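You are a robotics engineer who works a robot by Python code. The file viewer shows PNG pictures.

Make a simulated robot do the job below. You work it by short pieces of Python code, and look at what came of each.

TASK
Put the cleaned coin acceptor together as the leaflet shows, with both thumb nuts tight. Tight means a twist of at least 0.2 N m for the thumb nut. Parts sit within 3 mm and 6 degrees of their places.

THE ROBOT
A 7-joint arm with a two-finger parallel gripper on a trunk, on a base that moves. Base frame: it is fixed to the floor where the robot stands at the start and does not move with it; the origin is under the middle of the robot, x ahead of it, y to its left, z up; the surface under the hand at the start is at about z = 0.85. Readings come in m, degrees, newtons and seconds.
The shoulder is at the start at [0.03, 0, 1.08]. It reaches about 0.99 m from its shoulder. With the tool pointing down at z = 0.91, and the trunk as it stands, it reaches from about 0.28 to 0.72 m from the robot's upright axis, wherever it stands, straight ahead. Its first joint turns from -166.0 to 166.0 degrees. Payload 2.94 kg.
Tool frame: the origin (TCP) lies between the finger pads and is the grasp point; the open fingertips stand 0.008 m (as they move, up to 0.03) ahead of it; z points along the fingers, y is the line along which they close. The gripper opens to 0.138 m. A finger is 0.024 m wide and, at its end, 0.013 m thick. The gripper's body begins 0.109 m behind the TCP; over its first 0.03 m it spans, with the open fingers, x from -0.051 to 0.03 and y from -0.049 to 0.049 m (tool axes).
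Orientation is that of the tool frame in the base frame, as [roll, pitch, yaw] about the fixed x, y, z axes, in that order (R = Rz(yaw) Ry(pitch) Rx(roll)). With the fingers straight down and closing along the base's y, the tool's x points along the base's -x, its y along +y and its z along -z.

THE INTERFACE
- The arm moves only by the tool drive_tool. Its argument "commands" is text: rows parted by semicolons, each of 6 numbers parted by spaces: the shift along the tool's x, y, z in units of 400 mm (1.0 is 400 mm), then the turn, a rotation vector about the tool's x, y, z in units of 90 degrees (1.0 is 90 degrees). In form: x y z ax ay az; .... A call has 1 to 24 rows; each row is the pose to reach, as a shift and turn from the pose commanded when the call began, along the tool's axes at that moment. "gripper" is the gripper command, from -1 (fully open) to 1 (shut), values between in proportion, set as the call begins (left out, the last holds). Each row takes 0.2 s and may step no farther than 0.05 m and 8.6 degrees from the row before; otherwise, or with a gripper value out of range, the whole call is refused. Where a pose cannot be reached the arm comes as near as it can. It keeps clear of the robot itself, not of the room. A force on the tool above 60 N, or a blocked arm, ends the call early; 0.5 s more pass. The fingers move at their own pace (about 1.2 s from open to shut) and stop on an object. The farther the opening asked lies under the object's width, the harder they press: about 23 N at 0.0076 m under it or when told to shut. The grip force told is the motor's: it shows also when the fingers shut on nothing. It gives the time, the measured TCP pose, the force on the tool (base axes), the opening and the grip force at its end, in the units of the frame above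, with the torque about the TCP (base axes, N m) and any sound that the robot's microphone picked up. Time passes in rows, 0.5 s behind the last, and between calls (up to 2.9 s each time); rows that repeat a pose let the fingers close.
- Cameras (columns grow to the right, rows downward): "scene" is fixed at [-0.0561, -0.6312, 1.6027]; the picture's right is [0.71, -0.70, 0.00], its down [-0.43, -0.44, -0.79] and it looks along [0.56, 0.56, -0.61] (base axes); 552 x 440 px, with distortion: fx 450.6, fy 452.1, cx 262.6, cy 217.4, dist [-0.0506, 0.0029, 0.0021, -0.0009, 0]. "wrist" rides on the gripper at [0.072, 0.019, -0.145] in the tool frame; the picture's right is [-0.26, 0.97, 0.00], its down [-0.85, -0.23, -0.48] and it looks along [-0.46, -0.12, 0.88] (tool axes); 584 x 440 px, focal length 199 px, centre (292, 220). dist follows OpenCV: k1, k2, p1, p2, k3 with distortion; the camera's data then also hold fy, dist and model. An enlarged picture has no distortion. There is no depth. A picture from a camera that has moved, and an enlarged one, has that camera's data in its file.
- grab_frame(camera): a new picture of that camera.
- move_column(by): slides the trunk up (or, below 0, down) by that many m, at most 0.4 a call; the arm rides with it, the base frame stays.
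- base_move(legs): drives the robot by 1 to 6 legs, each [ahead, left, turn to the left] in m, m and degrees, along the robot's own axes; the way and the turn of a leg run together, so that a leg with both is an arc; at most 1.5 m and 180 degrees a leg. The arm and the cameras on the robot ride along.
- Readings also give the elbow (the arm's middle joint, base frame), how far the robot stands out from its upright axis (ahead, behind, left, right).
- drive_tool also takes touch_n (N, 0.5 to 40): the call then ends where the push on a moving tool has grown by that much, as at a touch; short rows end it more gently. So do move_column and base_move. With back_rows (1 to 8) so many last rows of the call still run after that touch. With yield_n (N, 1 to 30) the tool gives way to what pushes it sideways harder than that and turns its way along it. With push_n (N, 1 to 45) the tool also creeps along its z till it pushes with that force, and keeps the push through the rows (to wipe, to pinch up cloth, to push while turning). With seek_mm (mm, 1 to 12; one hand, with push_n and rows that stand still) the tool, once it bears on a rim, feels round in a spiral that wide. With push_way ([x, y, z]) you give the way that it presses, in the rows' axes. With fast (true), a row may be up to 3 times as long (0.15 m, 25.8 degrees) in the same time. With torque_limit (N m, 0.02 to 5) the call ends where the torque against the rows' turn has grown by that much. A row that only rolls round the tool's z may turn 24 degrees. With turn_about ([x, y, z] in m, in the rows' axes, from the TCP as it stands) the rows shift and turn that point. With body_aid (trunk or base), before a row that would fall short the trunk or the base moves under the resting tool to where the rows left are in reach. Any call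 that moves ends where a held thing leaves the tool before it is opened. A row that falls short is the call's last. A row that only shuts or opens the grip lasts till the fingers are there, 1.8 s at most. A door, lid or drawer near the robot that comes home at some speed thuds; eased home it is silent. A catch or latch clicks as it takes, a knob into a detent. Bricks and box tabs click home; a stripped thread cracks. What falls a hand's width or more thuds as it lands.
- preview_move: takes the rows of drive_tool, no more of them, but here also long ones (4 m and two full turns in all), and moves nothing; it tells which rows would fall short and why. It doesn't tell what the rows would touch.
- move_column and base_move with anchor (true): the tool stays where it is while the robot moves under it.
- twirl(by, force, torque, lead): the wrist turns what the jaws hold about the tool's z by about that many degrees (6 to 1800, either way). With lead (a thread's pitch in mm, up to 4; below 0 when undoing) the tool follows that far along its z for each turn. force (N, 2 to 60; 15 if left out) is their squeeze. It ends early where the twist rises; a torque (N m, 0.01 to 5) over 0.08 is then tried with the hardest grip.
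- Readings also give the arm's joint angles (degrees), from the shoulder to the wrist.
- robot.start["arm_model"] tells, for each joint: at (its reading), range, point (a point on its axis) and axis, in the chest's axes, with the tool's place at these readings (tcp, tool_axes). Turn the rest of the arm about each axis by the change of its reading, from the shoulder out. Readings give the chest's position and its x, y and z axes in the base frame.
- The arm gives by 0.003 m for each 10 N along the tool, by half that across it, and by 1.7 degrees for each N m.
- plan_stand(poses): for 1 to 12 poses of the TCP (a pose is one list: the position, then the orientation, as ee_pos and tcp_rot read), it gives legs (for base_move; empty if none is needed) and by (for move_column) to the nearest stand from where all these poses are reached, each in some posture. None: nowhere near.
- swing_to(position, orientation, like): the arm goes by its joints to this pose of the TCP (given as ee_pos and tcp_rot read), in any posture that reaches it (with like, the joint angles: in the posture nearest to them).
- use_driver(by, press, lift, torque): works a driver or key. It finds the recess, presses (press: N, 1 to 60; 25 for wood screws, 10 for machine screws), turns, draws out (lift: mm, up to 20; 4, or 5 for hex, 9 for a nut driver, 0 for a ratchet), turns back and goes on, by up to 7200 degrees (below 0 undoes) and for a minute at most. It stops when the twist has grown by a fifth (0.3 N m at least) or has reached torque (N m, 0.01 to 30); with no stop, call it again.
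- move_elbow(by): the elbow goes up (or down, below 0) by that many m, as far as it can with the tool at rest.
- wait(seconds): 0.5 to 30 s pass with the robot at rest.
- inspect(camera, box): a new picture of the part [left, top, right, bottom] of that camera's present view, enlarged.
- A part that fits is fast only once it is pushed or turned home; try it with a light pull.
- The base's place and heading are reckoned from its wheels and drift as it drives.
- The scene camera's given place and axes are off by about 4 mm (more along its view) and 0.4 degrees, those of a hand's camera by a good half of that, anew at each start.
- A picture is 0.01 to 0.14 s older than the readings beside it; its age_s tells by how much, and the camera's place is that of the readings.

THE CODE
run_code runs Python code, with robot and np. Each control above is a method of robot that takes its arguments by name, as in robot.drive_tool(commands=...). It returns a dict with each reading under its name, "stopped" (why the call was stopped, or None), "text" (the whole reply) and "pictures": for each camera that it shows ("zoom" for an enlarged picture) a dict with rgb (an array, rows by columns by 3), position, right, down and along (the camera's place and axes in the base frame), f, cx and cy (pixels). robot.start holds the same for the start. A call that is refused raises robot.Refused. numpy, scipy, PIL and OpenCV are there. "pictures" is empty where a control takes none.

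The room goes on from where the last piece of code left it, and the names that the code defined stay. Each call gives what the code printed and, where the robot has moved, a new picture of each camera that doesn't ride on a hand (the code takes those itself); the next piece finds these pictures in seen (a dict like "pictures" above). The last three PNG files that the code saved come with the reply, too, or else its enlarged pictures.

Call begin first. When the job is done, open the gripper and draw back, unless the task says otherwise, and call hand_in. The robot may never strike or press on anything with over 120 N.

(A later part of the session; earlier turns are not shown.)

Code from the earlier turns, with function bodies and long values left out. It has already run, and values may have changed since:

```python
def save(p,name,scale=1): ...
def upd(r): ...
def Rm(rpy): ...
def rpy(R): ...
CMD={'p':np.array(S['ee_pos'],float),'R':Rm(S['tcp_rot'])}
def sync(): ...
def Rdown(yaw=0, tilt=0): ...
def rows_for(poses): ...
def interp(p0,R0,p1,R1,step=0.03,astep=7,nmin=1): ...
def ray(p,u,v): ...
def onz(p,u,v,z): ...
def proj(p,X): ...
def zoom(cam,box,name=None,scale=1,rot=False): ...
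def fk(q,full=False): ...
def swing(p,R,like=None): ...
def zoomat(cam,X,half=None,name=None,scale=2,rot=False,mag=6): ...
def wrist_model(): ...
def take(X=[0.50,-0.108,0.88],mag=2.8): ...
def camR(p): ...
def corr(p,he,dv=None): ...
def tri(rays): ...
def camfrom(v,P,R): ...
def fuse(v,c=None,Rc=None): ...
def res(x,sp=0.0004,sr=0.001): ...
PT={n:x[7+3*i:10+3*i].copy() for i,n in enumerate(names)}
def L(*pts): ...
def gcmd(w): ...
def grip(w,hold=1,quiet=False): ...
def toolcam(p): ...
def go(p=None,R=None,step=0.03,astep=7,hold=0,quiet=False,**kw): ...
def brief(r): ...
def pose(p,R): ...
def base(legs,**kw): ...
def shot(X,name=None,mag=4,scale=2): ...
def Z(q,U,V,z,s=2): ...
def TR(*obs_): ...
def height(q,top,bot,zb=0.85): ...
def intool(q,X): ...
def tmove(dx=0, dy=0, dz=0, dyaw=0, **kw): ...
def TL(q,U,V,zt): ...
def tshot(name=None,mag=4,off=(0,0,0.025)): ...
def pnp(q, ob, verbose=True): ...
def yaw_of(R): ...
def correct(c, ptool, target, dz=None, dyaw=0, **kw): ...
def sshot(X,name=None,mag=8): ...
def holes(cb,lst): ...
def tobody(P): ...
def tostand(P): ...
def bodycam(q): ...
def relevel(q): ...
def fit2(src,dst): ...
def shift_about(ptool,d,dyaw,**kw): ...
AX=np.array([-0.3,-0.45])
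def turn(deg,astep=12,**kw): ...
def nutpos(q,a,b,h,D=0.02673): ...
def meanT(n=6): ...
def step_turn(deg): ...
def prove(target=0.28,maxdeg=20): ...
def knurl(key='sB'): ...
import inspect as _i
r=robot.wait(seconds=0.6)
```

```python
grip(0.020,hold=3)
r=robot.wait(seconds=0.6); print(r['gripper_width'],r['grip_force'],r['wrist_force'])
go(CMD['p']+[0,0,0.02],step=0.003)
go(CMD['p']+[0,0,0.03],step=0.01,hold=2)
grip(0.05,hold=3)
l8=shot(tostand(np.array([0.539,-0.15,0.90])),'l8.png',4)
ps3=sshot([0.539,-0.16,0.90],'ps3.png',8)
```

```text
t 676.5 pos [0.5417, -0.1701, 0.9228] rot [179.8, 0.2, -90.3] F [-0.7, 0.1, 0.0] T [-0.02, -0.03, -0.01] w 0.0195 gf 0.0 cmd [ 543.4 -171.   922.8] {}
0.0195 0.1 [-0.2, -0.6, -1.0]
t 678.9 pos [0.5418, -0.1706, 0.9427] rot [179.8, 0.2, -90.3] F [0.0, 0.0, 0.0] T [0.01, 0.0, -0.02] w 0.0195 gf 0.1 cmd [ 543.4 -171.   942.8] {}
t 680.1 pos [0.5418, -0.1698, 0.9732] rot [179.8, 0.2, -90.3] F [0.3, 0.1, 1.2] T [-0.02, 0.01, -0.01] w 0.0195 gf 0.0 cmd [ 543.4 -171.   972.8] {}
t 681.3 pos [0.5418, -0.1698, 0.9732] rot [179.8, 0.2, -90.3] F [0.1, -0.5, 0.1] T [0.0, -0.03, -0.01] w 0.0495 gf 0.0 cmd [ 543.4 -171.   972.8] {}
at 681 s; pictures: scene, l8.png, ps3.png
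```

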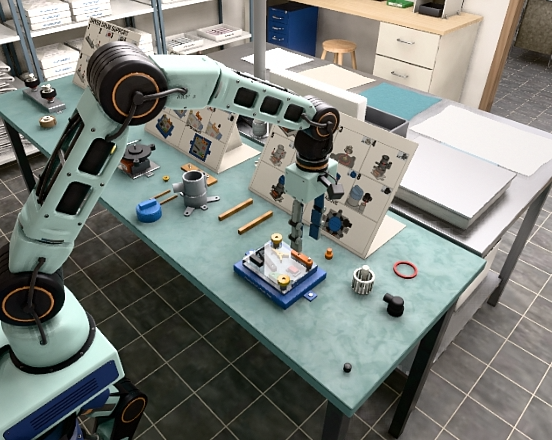

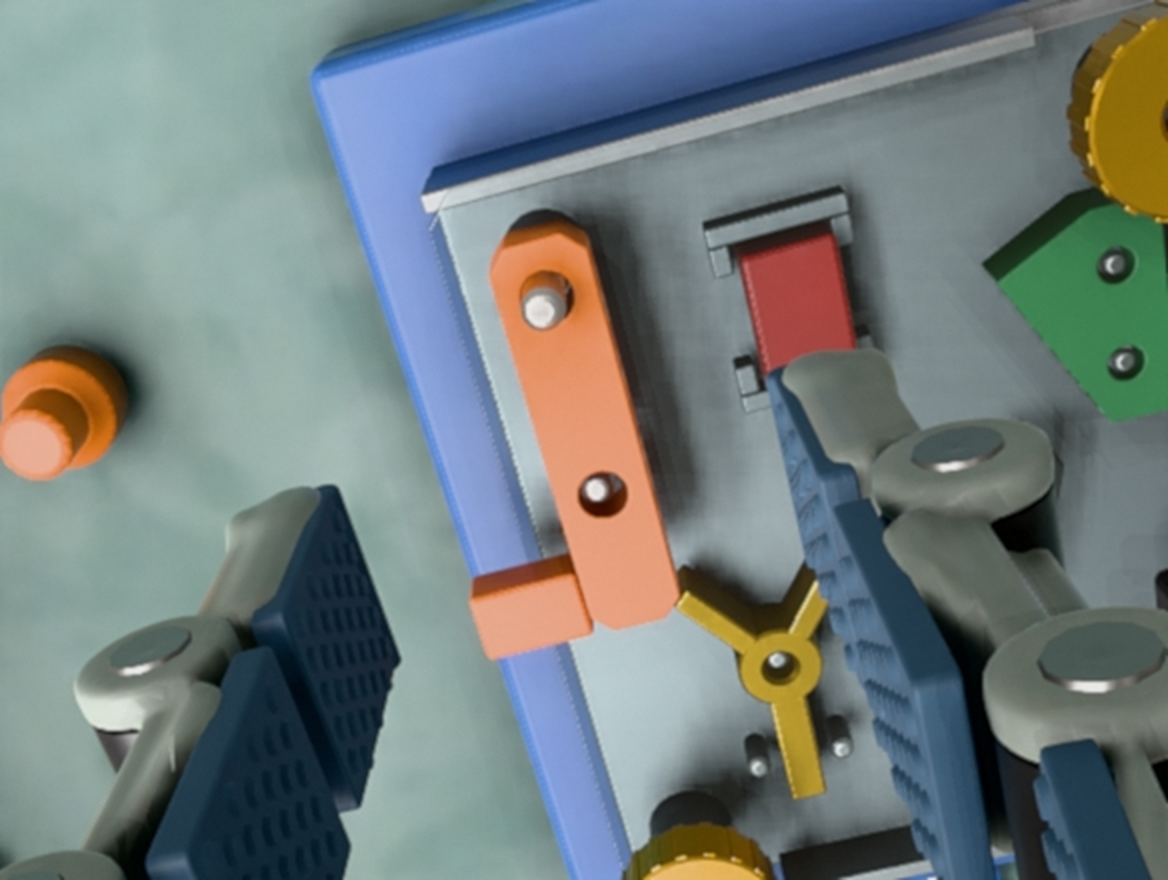

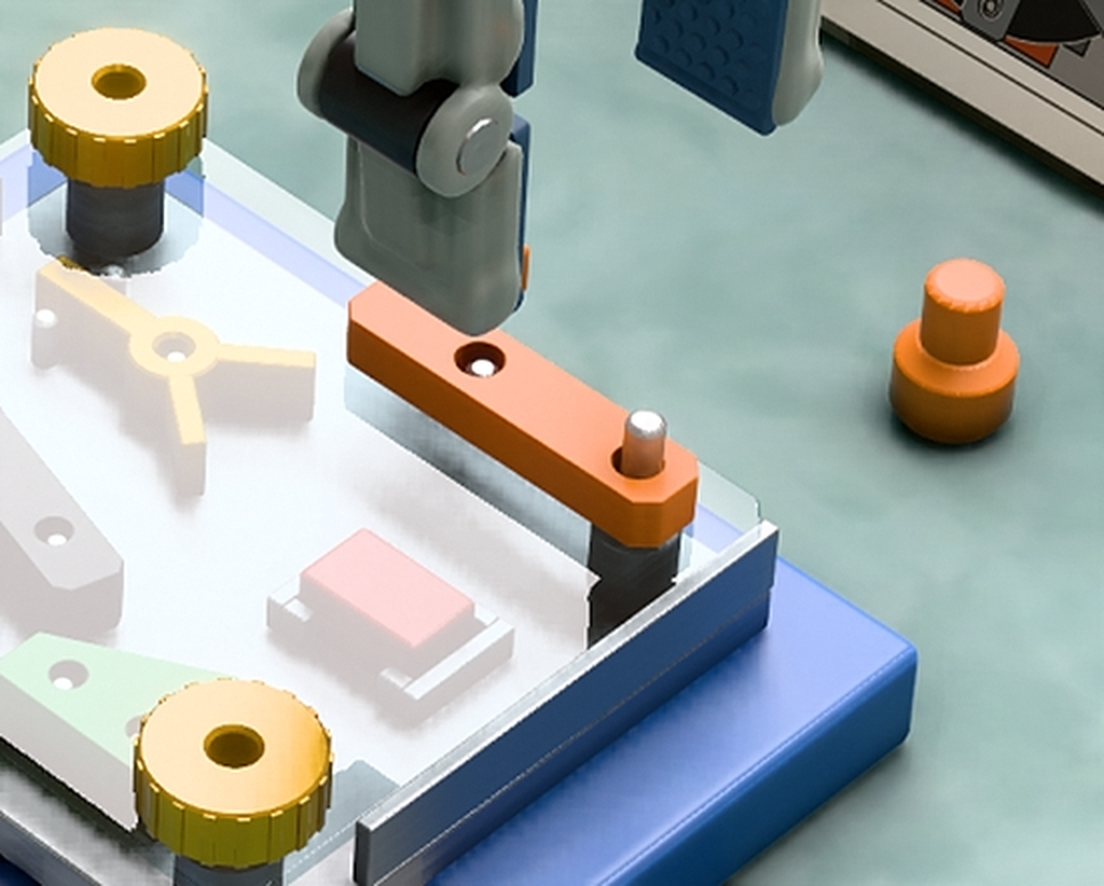

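```python
import os,glob
print(sorted([f for f in glob.glob('*.png') if 'zoom' not in f],key=os.path.getmtime))
capS=tostand(np.array([0.409,-0.386,0.856])); print(capS)
go(CMD['p']+[0,0,0.02],step=0.02)
go([capS[0],capS[1],0.99],step=0.03)
go([capS[0],capS[1],0.94],step=0.02,hold=3)
c1=shot(capS,'c1.png',6)
cs1=sshot([0.409,-0.386,0.856],'cs1.png',12)
```

```text
['z4.png', 'z5.png', 'z6.png', 'z7.png', 'z9.png', 'z45.png', 'z8.png', 'w.png', 'z3.png', 'z1.png', 'z2.png', 'ps2.png', 'l7.png', 'l8.png', 'ps3.png']
[ 0.41181307 -0.39816621  0.85629667]
t 682.2 pos [0.5428, -0.1715, 0.9942] rot [179.8, 0.2, -90.3] F [0.2, -0.4, -0.5] T [0.02, -0.02, 0.02] w 0.0495 gf 0.0 cmd [ 543.4 -171.   992.8] {}
t 684.4 pos [0.4113, -0.3999, 0.99] rot [179.9, 0.2, -90.3] F [0.3, 0.1, 0.6] T [0.02, -0.03, -0.01] w 0.0495 gf 0.1 cmd [ 411.8 -398.2  990. ] {}
t 685.6 pos [0.4129, -0.3983, 0.9402] rot [179.8, 0.1, -90.3] F [-1.2, 0.7, -0.1] T [0.03, 0.0, 0.0] w 0.0495 gf 0.1 cmd [ 411.8 -398.2  940. ] {}
at 686 s; pictures: scene, c1.png, cs1.png
```

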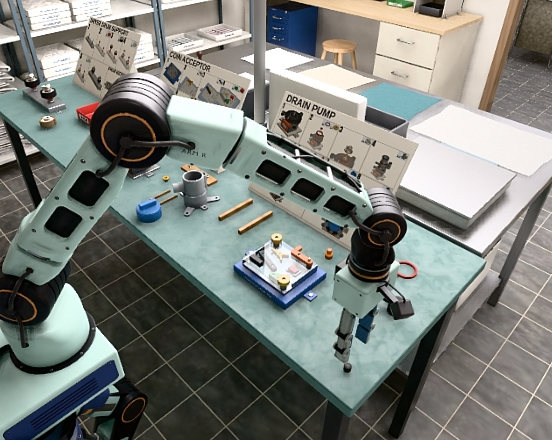

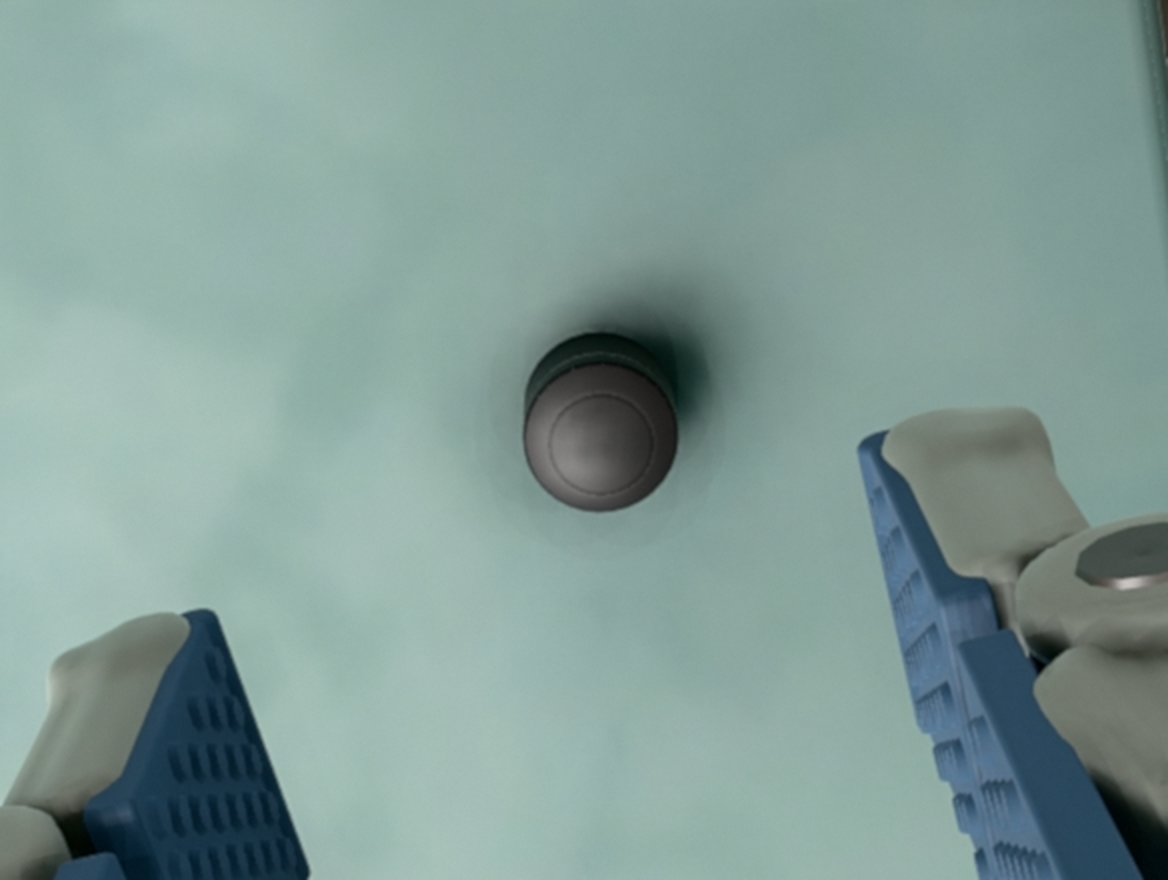

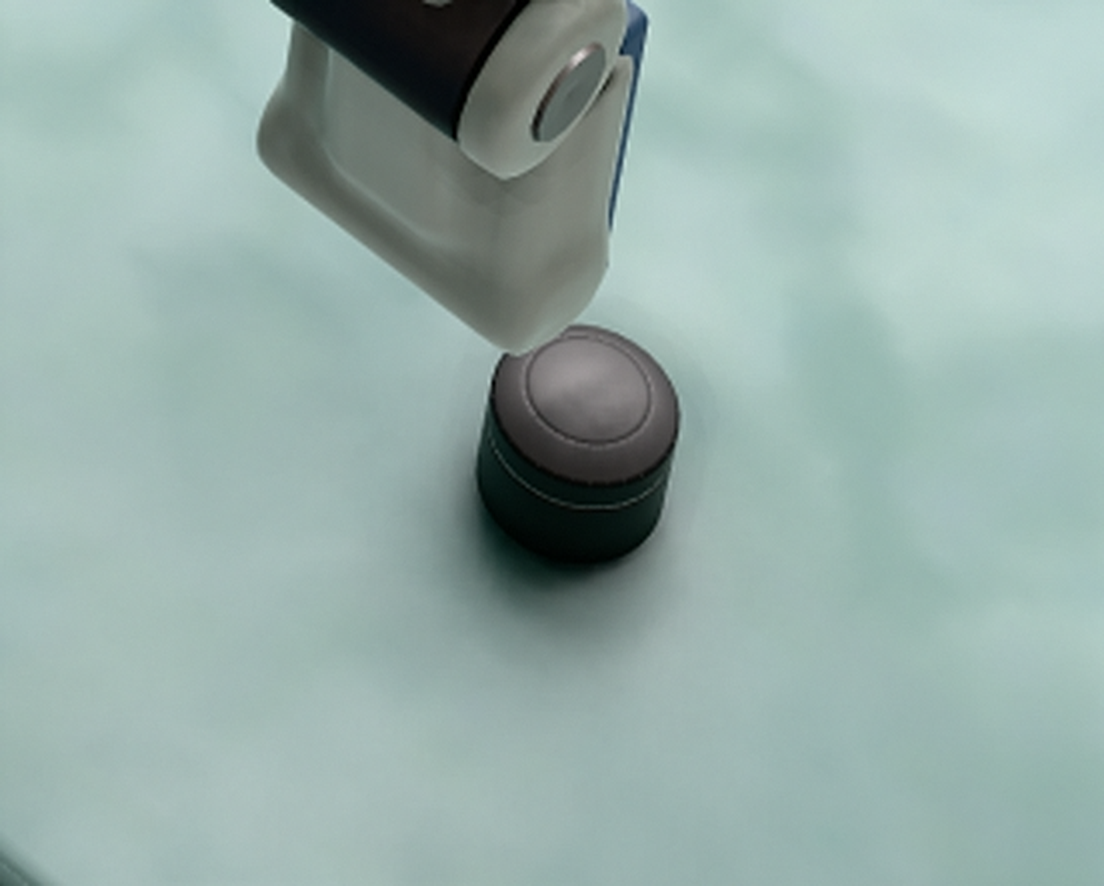

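```python
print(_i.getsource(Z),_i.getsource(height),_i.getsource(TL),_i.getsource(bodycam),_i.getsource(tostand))
cb1=bodycam(c1)
print(TR((cb1,602,443),(cs1,588,389)))
print(TR((cb1,601,437),(cs1,586,404)))
print('bottom',Z(c1,601,404,0.85), Z(cs1,569,483,0.85))
for z in (0.860,0.862,0.864): print(z,Z(c1,601,437,z),Z(c1,524,437,z),Z(c1,678,437,z))
print(height(c1,(601,437),(601,404),0.85))
print(height(cs1,(586,404),(569,483),0.85))
```

```text
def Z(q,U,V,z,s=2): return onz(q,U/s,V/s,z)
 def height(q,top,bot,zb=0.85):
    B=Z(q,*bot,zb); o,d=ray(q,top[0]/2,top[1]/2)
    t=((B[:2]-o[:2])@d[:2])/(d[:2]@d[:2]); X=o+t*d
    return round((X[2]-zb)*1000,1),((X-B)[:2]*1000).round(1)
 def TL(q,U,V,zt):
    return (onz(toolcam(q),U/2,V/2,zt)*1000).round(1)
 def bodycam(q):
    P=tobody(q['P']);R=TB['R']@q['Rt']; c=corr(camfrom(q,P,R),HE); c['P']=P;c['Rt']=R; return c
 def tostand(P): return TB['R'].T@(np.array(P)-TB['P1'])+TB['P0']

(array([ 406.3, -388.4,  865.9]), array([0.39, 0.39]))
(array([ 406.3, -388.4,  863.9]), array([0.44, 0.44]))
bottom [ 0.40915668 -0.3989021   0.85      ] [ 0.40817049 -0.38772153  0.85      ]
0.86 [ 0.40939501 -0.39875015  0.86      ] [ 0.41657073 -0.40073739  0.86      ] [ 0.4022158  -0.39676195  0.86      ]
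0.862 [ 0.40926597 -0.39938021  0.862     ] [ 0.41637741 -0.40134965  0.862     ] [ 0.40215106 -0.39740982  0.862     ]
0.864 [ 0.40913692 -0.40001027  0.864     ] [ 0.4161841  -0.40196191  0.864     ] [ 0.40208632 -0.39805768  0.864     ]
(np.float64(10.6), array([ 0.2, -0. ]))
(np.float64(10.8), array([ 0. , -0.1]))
at 686 s; pictures: none, as the robot has not moved
```

```python
print(AX)
capS=np.array([0.4093,-0.3990,0.85])
grip(0.032,hold=3)
tgt=capS-CMD['R']@np.array([-0.0003,-0.00045,0]); 
go([tgt[0],tgt[1],0.905],step=0.01,hold=2)
c2=tshot('c2.png',6,(0,0,0.045))
```

```text
[-0.3  -0.45]
t 686.6 pos [0.4129, -0.3983, 0.9403] rot [179.9, -0.1, -90.3] F [0.5, -1.0, -0.9] T [-0.05, 0.02, -0.01] w 0.0317 gf 0.1 cmd [ 411.8 -398.2  940. ] {}
t 687.9 pos [0.4097, -0.3988, 0.9037] rot [179.9, 0.0, -90.3] F [0.6, -0.1, -0.3] T [-0.03, -0.01, -0.01] w 0.0317 gf 0.1 cmd [ 408.8 -399.3  905. ] {}
at 688 s; pictures: scene, c2.png
```

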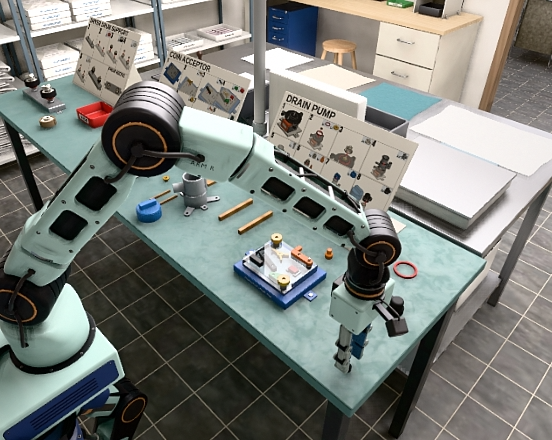

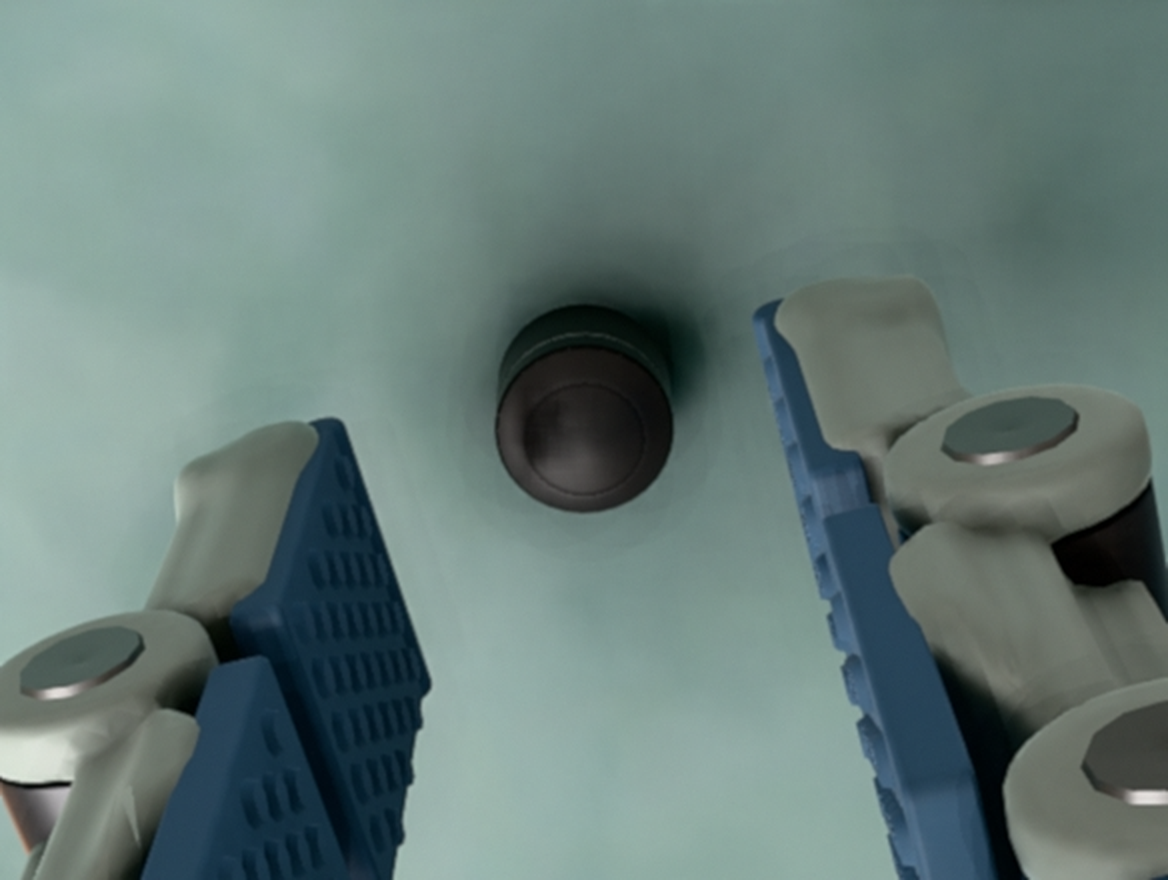

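```python
print(c2['P'],TL(c2,585,430,c2['P'][2]-0.8607),TL(c2,585,384,c2['P'][2]-0.85))
r=go([CMD['p'][0],CMD['p'][1],0.8815],step=0.002,touch_n=4,hold=1)
c3=tshot('c3.png',6,(0,0,0.025))
print(c3['P'])
```

```text
[ 0.4090769  -0.39934486  0.90413505] [-0.1 -0.4 43.4] [ 0.  -0.3 54.1]
t 690.7 pos [0.4087, -0.3987, 0.881] rot [179.9, 0.0, -90.3] F [0.4, 0.2, -0.7] T [-0.01, 0.02, 0.03] w 0.0317 gf 0.1 cmd [ 408.8 -399.3  881.5] {}
[ 0.4088603  -0.39876096  0.88141688]
at 691 s; pictures: scene, c3.png
```

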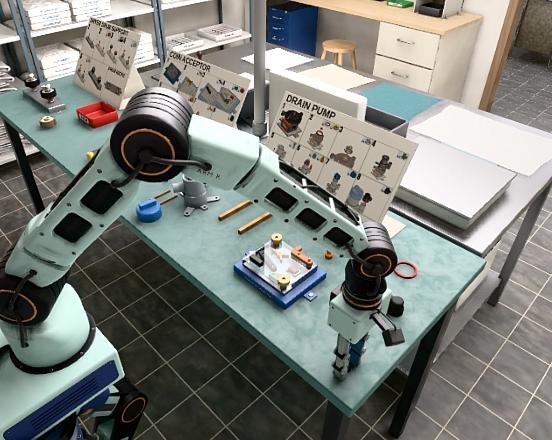

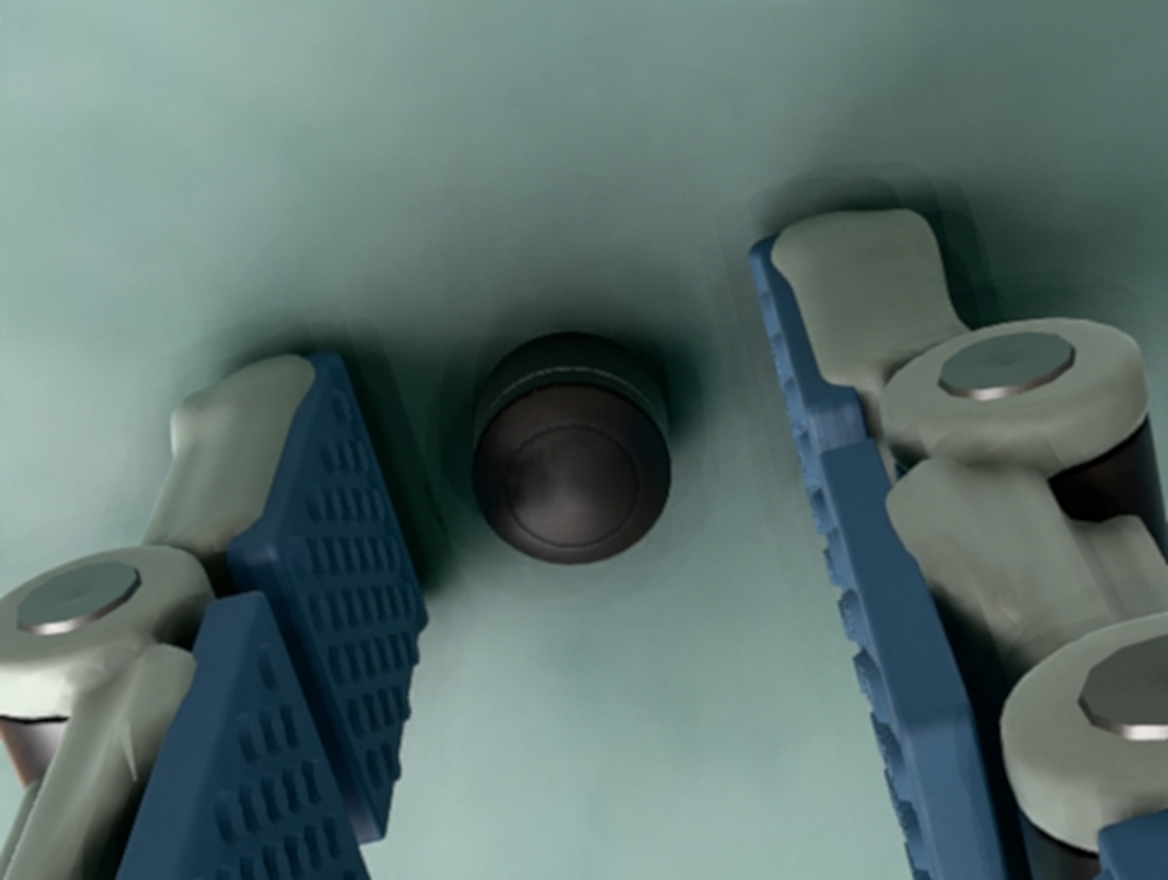

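```python
print(TL(c3,572,473,c3['P'][2]-0.8607),TL(c3,572,420,c3['P'][2]-0.85))
grip(0.019,hold=2)
grip(0.005,hold=4)
r=robot.wait(seconds=0.6); print(r['gripper_width'],r['grip_force'],r['wrist_force'])
c4=tshot('c4.png',6,(0,0,0.025))
go(CMD['p']+[0,0,0.015],step=0.003,hold=2)
c5=tshot('c5.png',6,(0,0,0.025))
cs5=sshot(tobody(CMD['p']+[0,0,-0.026]),'cs5.png',12)
print(c4['P'],c5['P'])
```

```text
[ 0.4 -1.1 20.7] [ 0.2 -1.1 31.4]
t 691.5 pos [0.4087, -0.3987, 0.8811] rot [179.9, 0.0, -90.3] F [0.1, 0.7, -0.4] T [0.01, 0.02, 0.0] w 0.0188 gf 0.1 cmd [ 408.8 -399.3  881.5] {}
t 692.7 pos [0.4087, -0.3987, 0.8811] rot [179.9, 0.0, -90.3] F [0.3, 0.1, -0.4] T [0.01, 0.0, 0.0] w 0.0145 gf 20.2 cmd [ 408.8 -399.3  881.5] {}
0.0145 20.5 [0.5, 0.4, 0.1]
t 695.0 pos [0.4084, -0.398, 0.8951] rot [179.9, 0.0, -90.3] F [0.1, 0.2, -0.2] T [-0.02, -0.04, 0.02] w 0.0145 gf 19.9 cmd [ 408.8 -399.3  896.5] {}
[ 0.40886265 -0.3987628   0.88148294] [ 0.40869615 -0.3988826   0.89560208]
at 695 s; pictures: scene, c4.png, c5.png, cs5.png
```

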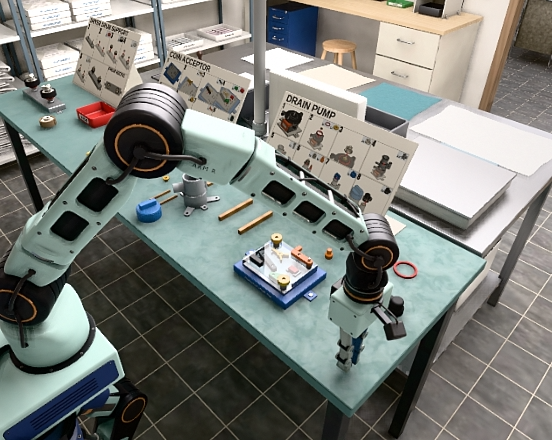

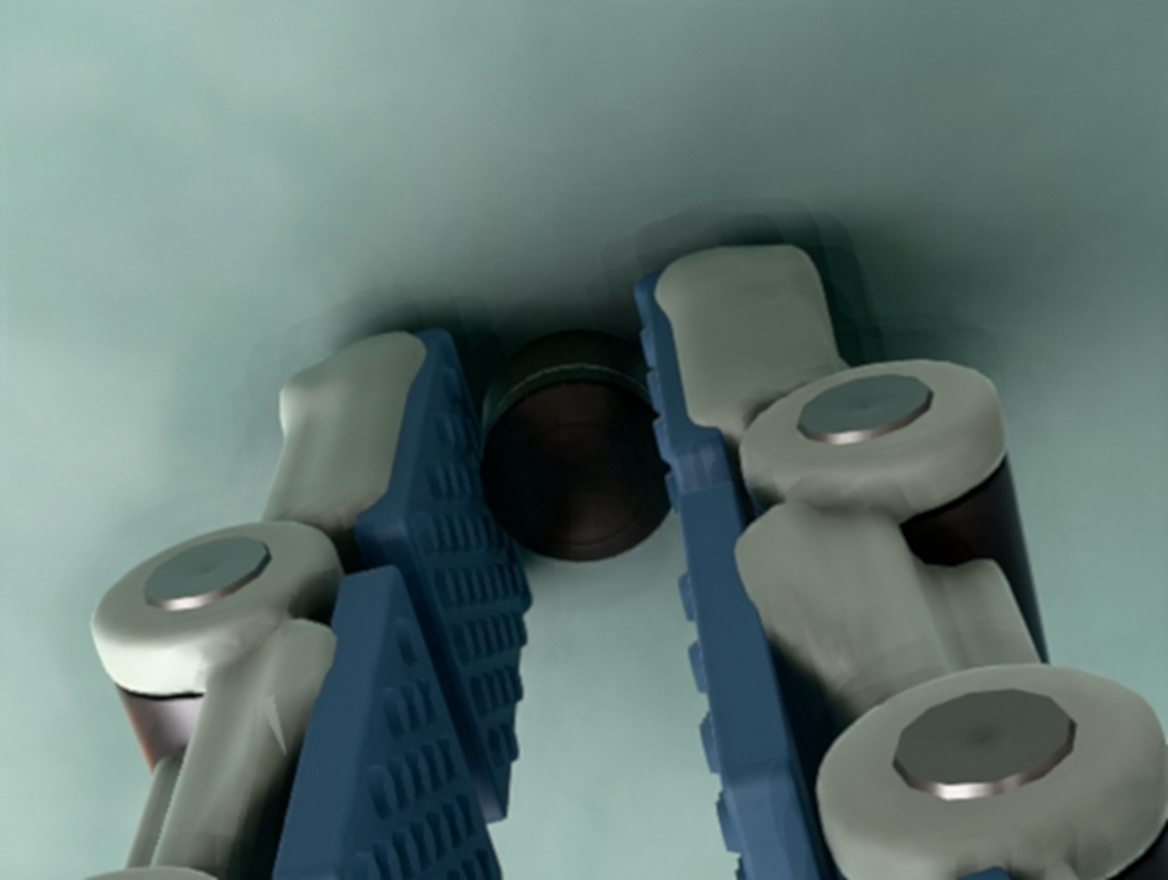

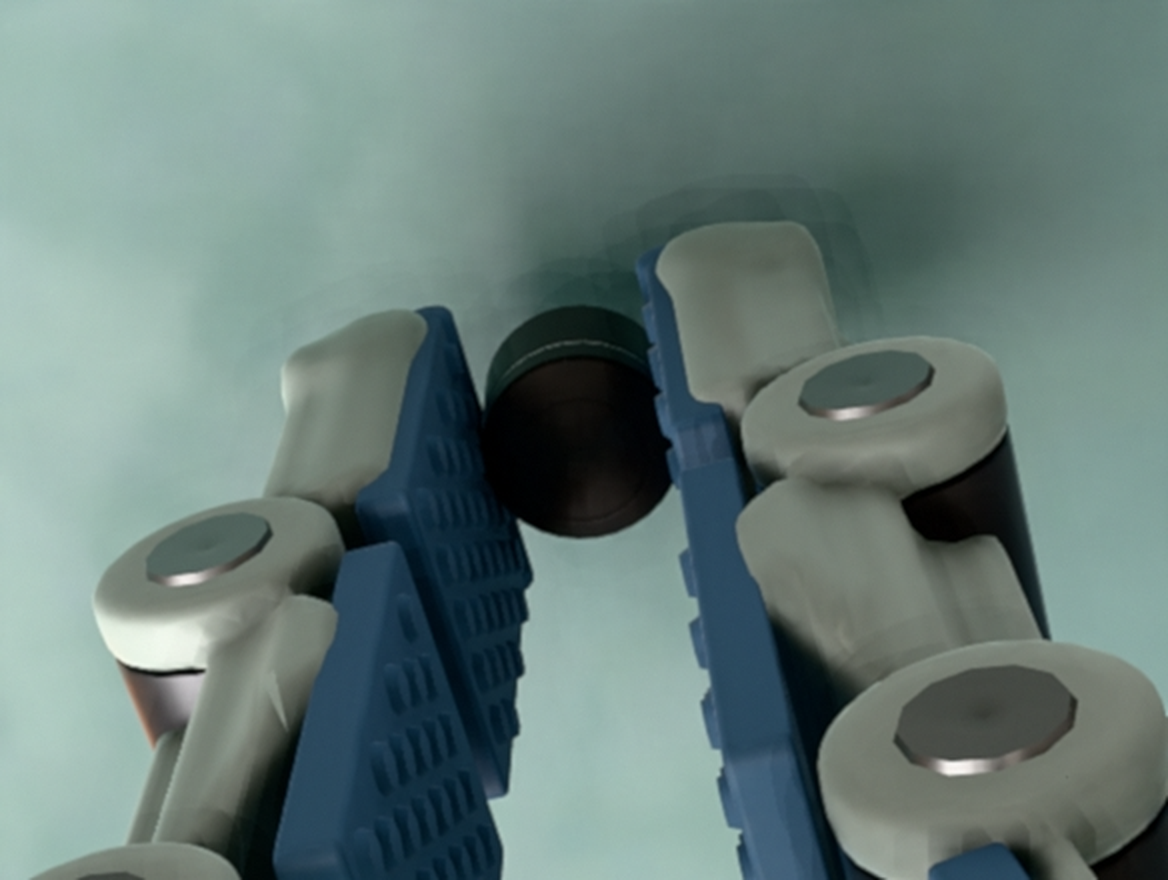

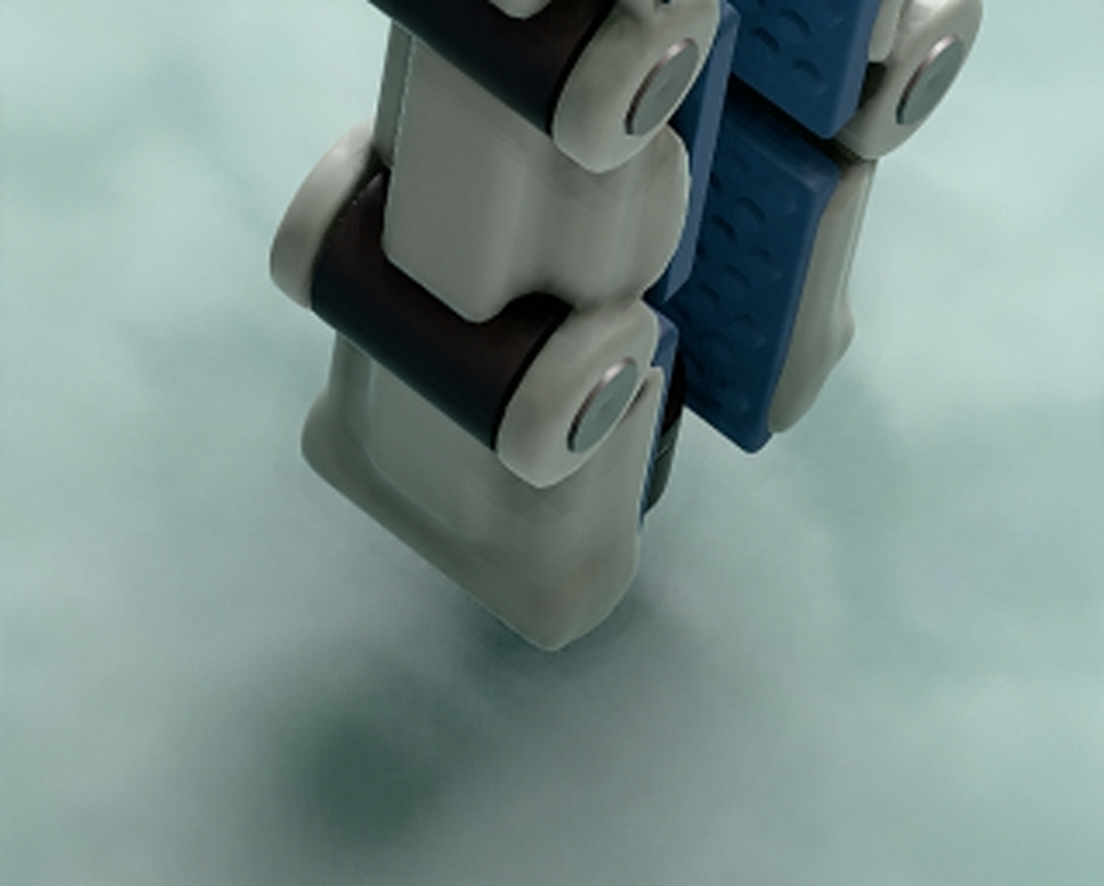

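```python
print(TL(c5,582,446,0.0207),TL(c5,582,393,0.0314),TL(c4,580,470,0.0207))
CP=np.array([0.0003,-0.0004,0.0314])
pS=tostand(PT['post']); print(pS)
go([CMD['p'][0],CMD['p'][1],0.985],step=0.02)
t=pS-CMD['R']@CP
go([t[0],t[1],0.985],step=0.025)
go([t[0],t[1],0.947],step=0.008,hold=3)
c6=tshot('c6.png',3,(0,0,0.04))
cs6=sshot([0.539,-0.17,0.91],'cs6.png',12)
```

```text
[ 0.5 -0.4 20.7] [ 0.3 -0.3 31.4] [ 0.5 -0.4 20.7]
[ 0.54326723 -0.18540047  0.90970709]
t 696.5 pos [0.4075, -0.3982, 0.9854] rot [179.9, 0.0, -90.3] F [-0.3, -1.2, -0.3] T [0.02, 0.0, -0.01] w 0.0145 gf 19.8 cmd [ 408.8 -399.3  985. ] {}
t 699.1 pos [0.5419, -0.1828, 0.9845] rot [179.8, -0.1, -90.3] F [0.7, 0.1, -0.2] T [0.01, -0.01, 0.0] w 0.0145 gf 19.8 cmd [ 542.9 -185.1  985. ] {}
t 700.8 pos [0.5404, -0.1835, 0.9492] rot [179.9, 0.0, -90.3] F [-0.1, -0.9, -0.7] T [0.06, -0.01, -0.04] w 0.0145 gf 19.9 cmd [ 542.9 -185.1  947. ] {}
at 701 s; pictures: scene, c6.png, cs6.png
```

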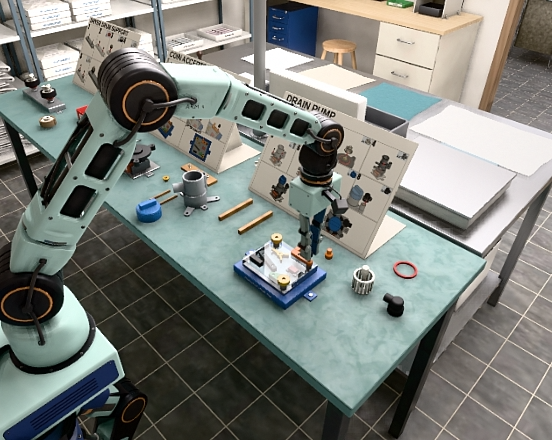

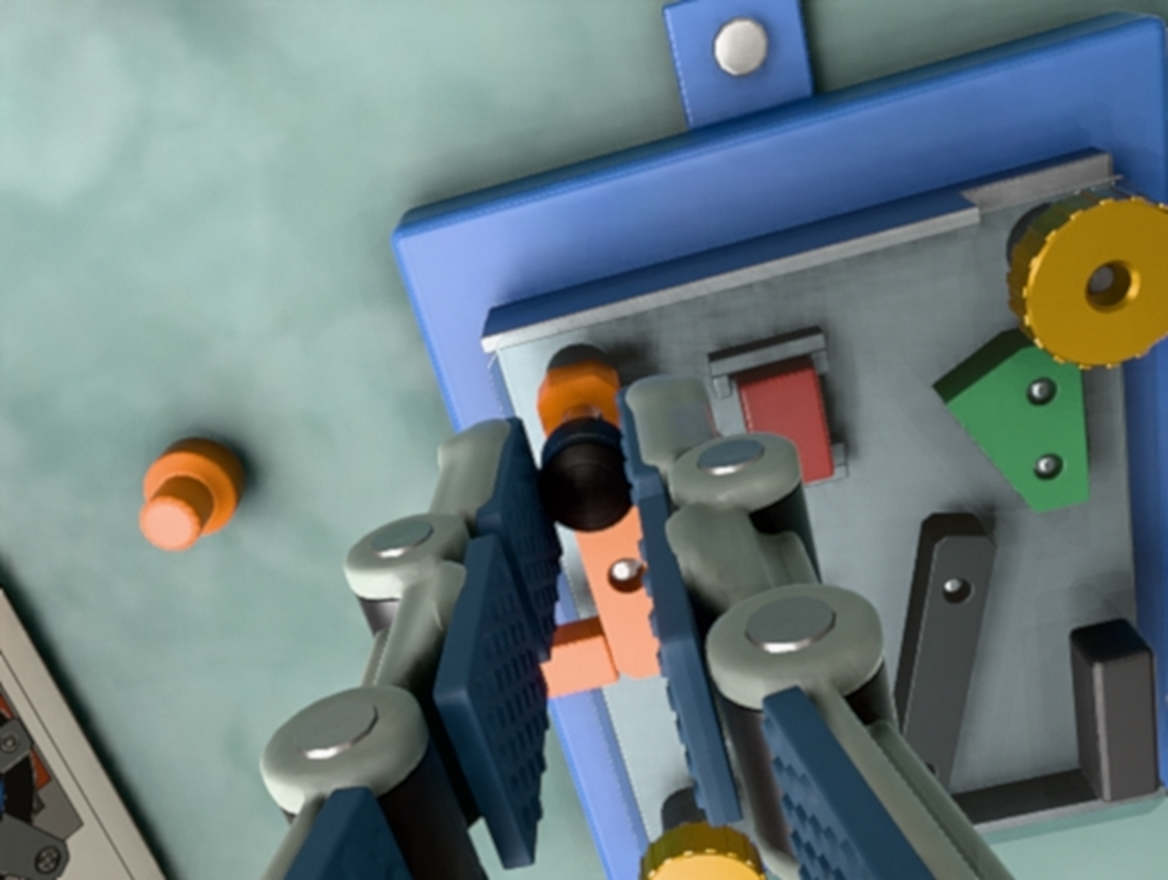

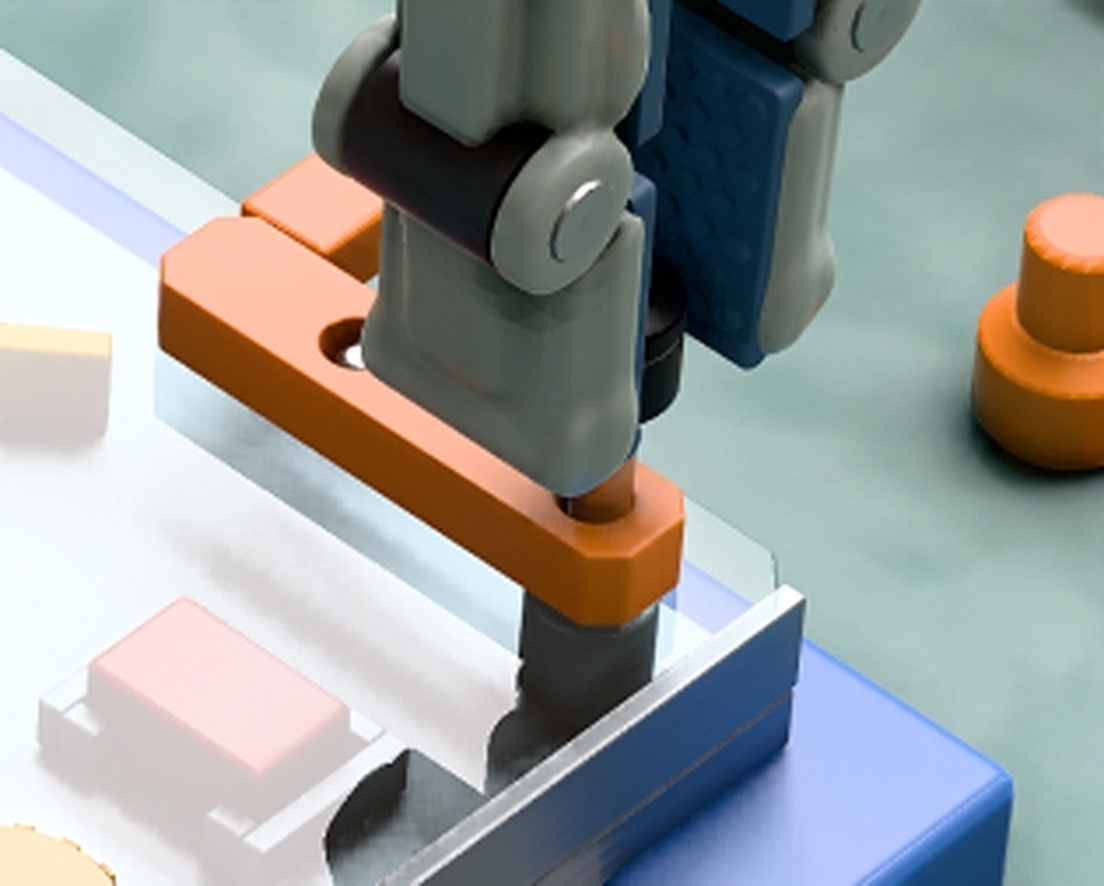

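```python
cb=pnp(c6,{'bR':(741,47),'sB':(1103,279),'g2':(1040,390),'g1':(1046,465),'r2':(953,586),'cpin':(624,570)})
print(TL(c6,586,486,0.0207))
holes(cb,[(CP,'post')])
print(proj(cb,np.array([PT['post'],PT['post']-[0,0,0.008]]))*2)
```

```text
pnp shift mm/mrad [-4.17 14.04 -1.19 -0.32  0.07 10.87] px rms 0.97 worst sB 1.8
[ 0.7 -0.7 20.7]
post [-0.93  1.53  6.2 ]
yaw 90.24898871421998
[[579.85053491 438.45810382]
 [579.83706671 420.84347035]]
at 701 s; pictures: none, as the robot has not moved
```

```python
go(CMD['p']+[0.0009,-0.0013,-0.003],step=0.002,hold=3)
c7=shot(tostand(np.array([0.508,-0.165,0.89])),'c7.png',4)
c7b=tshot('c7b.png',8,(0,0,0.035))
cs7=sshot([0.539,-0.17,0.91],'cs7.png',12)
```

```text
t 701.9 pos [0.5433, -0.1857, 0.9445] rot [179.9, 0.0, -90.3] F [0.1, 0.0, 0.3] T [0.0, 0.04, 0.04] w 0.0145 gf 19.7 cmd [ 543.8 -186.4  944. ] {}
at 702 s; pictures: scene, c7.png, c7b.png, cs7.png
```

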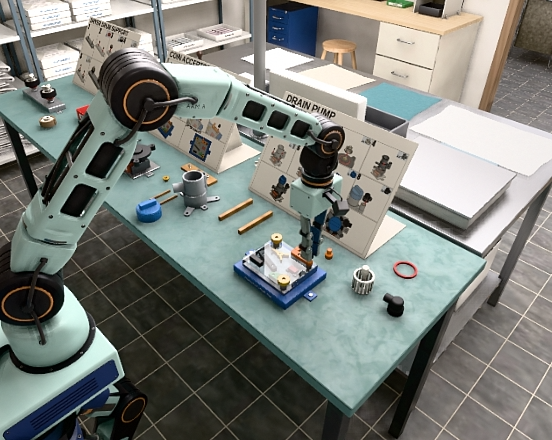

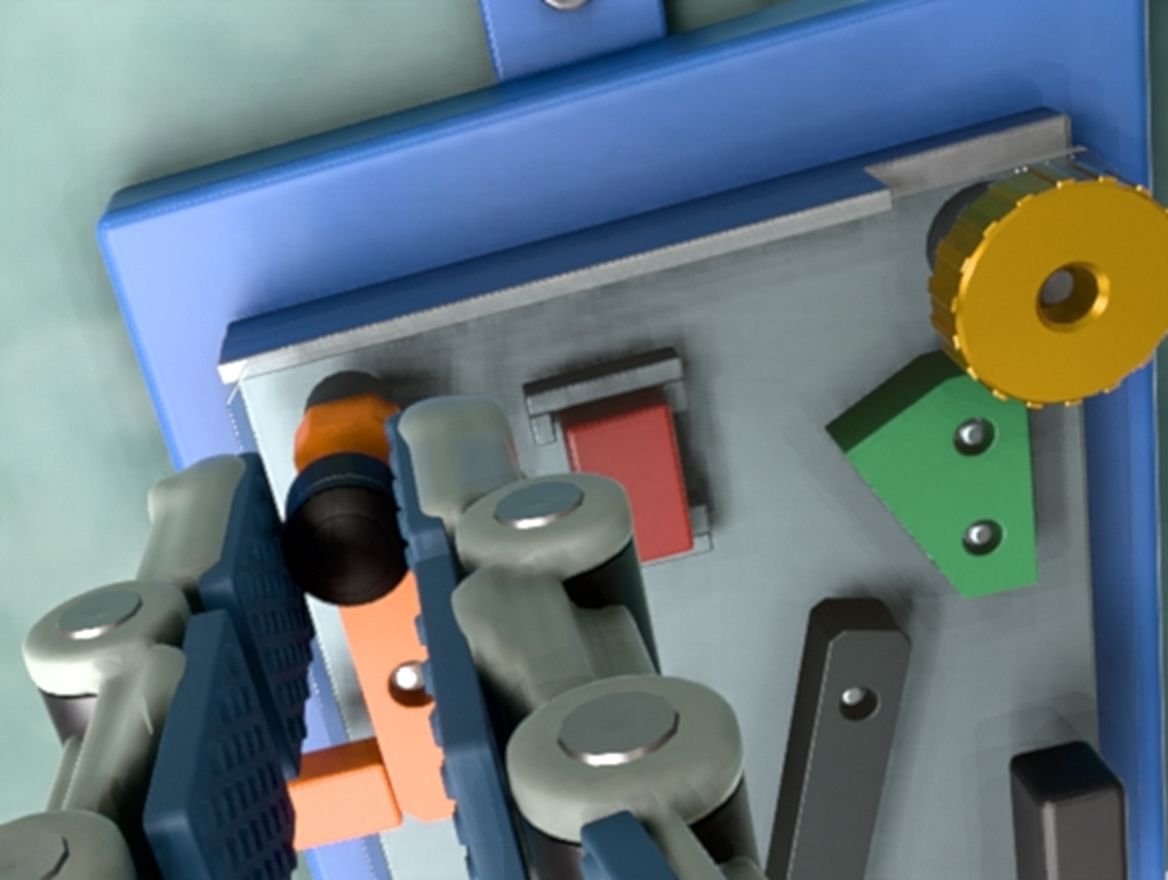

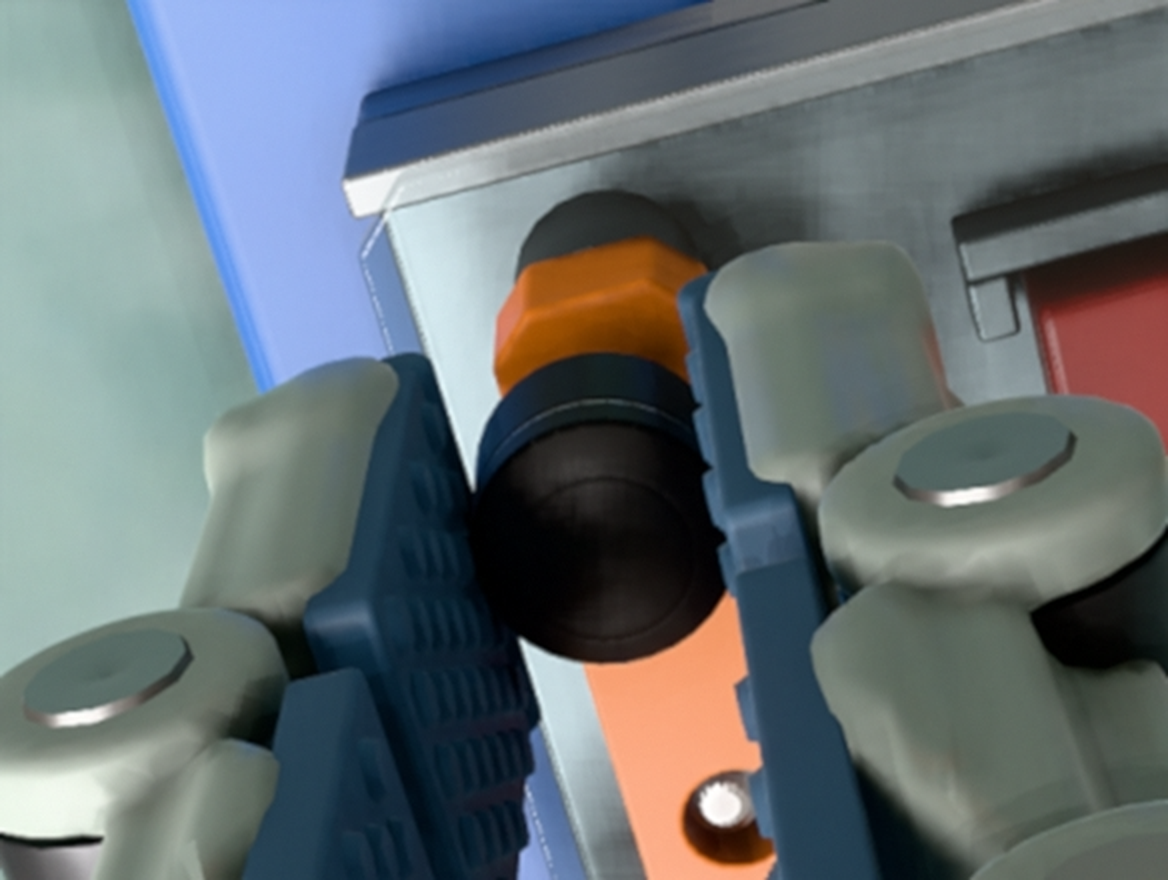

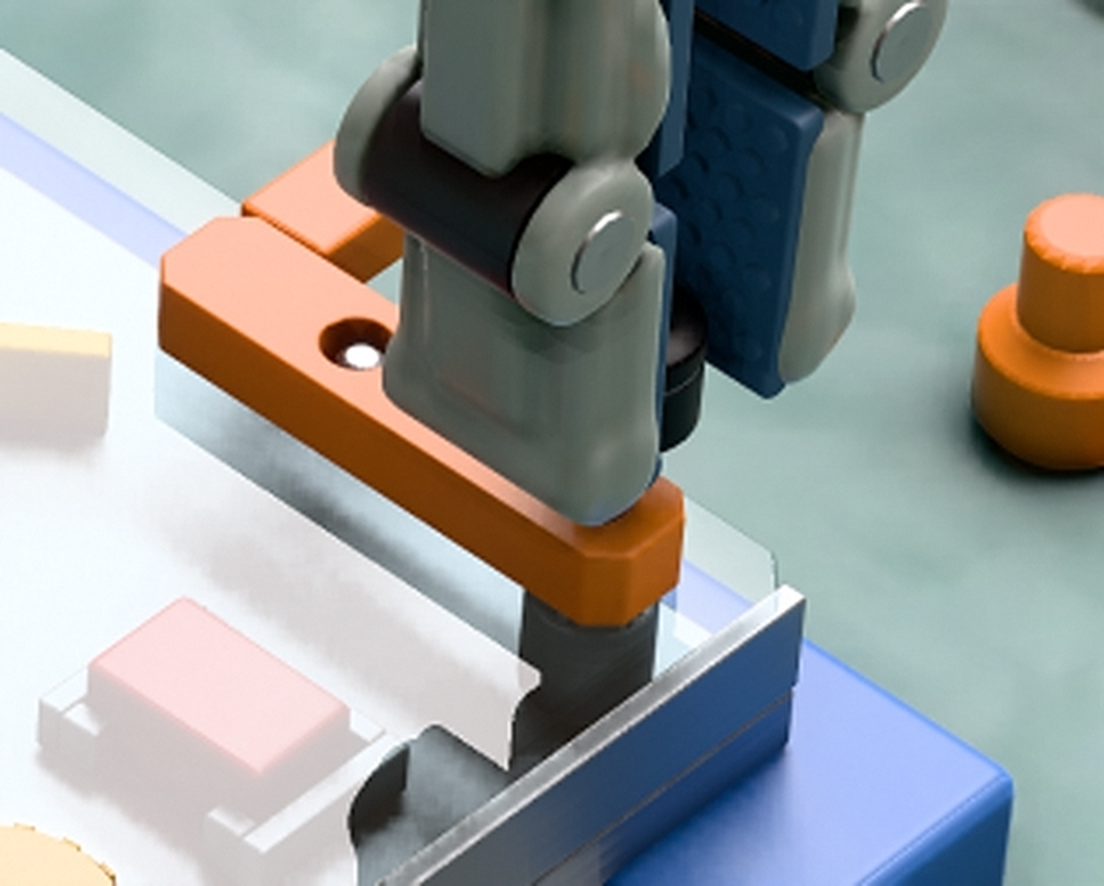

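```python
cb=pnp(c7,{'sB':(1056,287),'g2':(971,435),'g1':(980,534),'r2':(853,696),'cpin':(409,677)})
print(TL(c7b,603,541,0.0207),TL(c7,346,545,0.0207))
holes(cb,[(CP,'post')])
def circ(c,C,r,n=72):
    a=np.linspace(0,2*np.pi,n); X=np.array(C)+np.c_[r*np.cos(a),r*np.sin(a),0*a]; return proj(c,X)*2
capb=cb['P']+cb['Rt']@CP
for nm,C,rr in (('cap mid',capb+[0,0,0.007],0.00735),('ideal',np.r_[PT['post'][:2],capb[2]+0.007],0.00735),('post',PT['post']-[0,0,0.006],0.003)):
    u=circ(cs7,C,rr); i=u[:,0].argmax(); j=u[:,0].argmin(); print(nm,u[i],u[j])
```

```text
pnp shift mm/mrad [-4.41 13.6  -0.65 -0.6  -0.8   9.79] px rms 1.11 worst r2 2.3
[ 0.5 -0.5 20.7] [ 0.6 -0.7 20.7]
post [ 0.32 -0.21  2.85]
yaw 90.20298813440162
cap mid [697.15459082 365.44802632] [539.29236064 355.16233055]
ideal [693.1406161 365.9443741] [535.27409169 355.65757499]
post [635.08274281 486.97715689] [571.26908596 482.7641247 ]
at 702 s; pictures: none, as the robot has not moved
```

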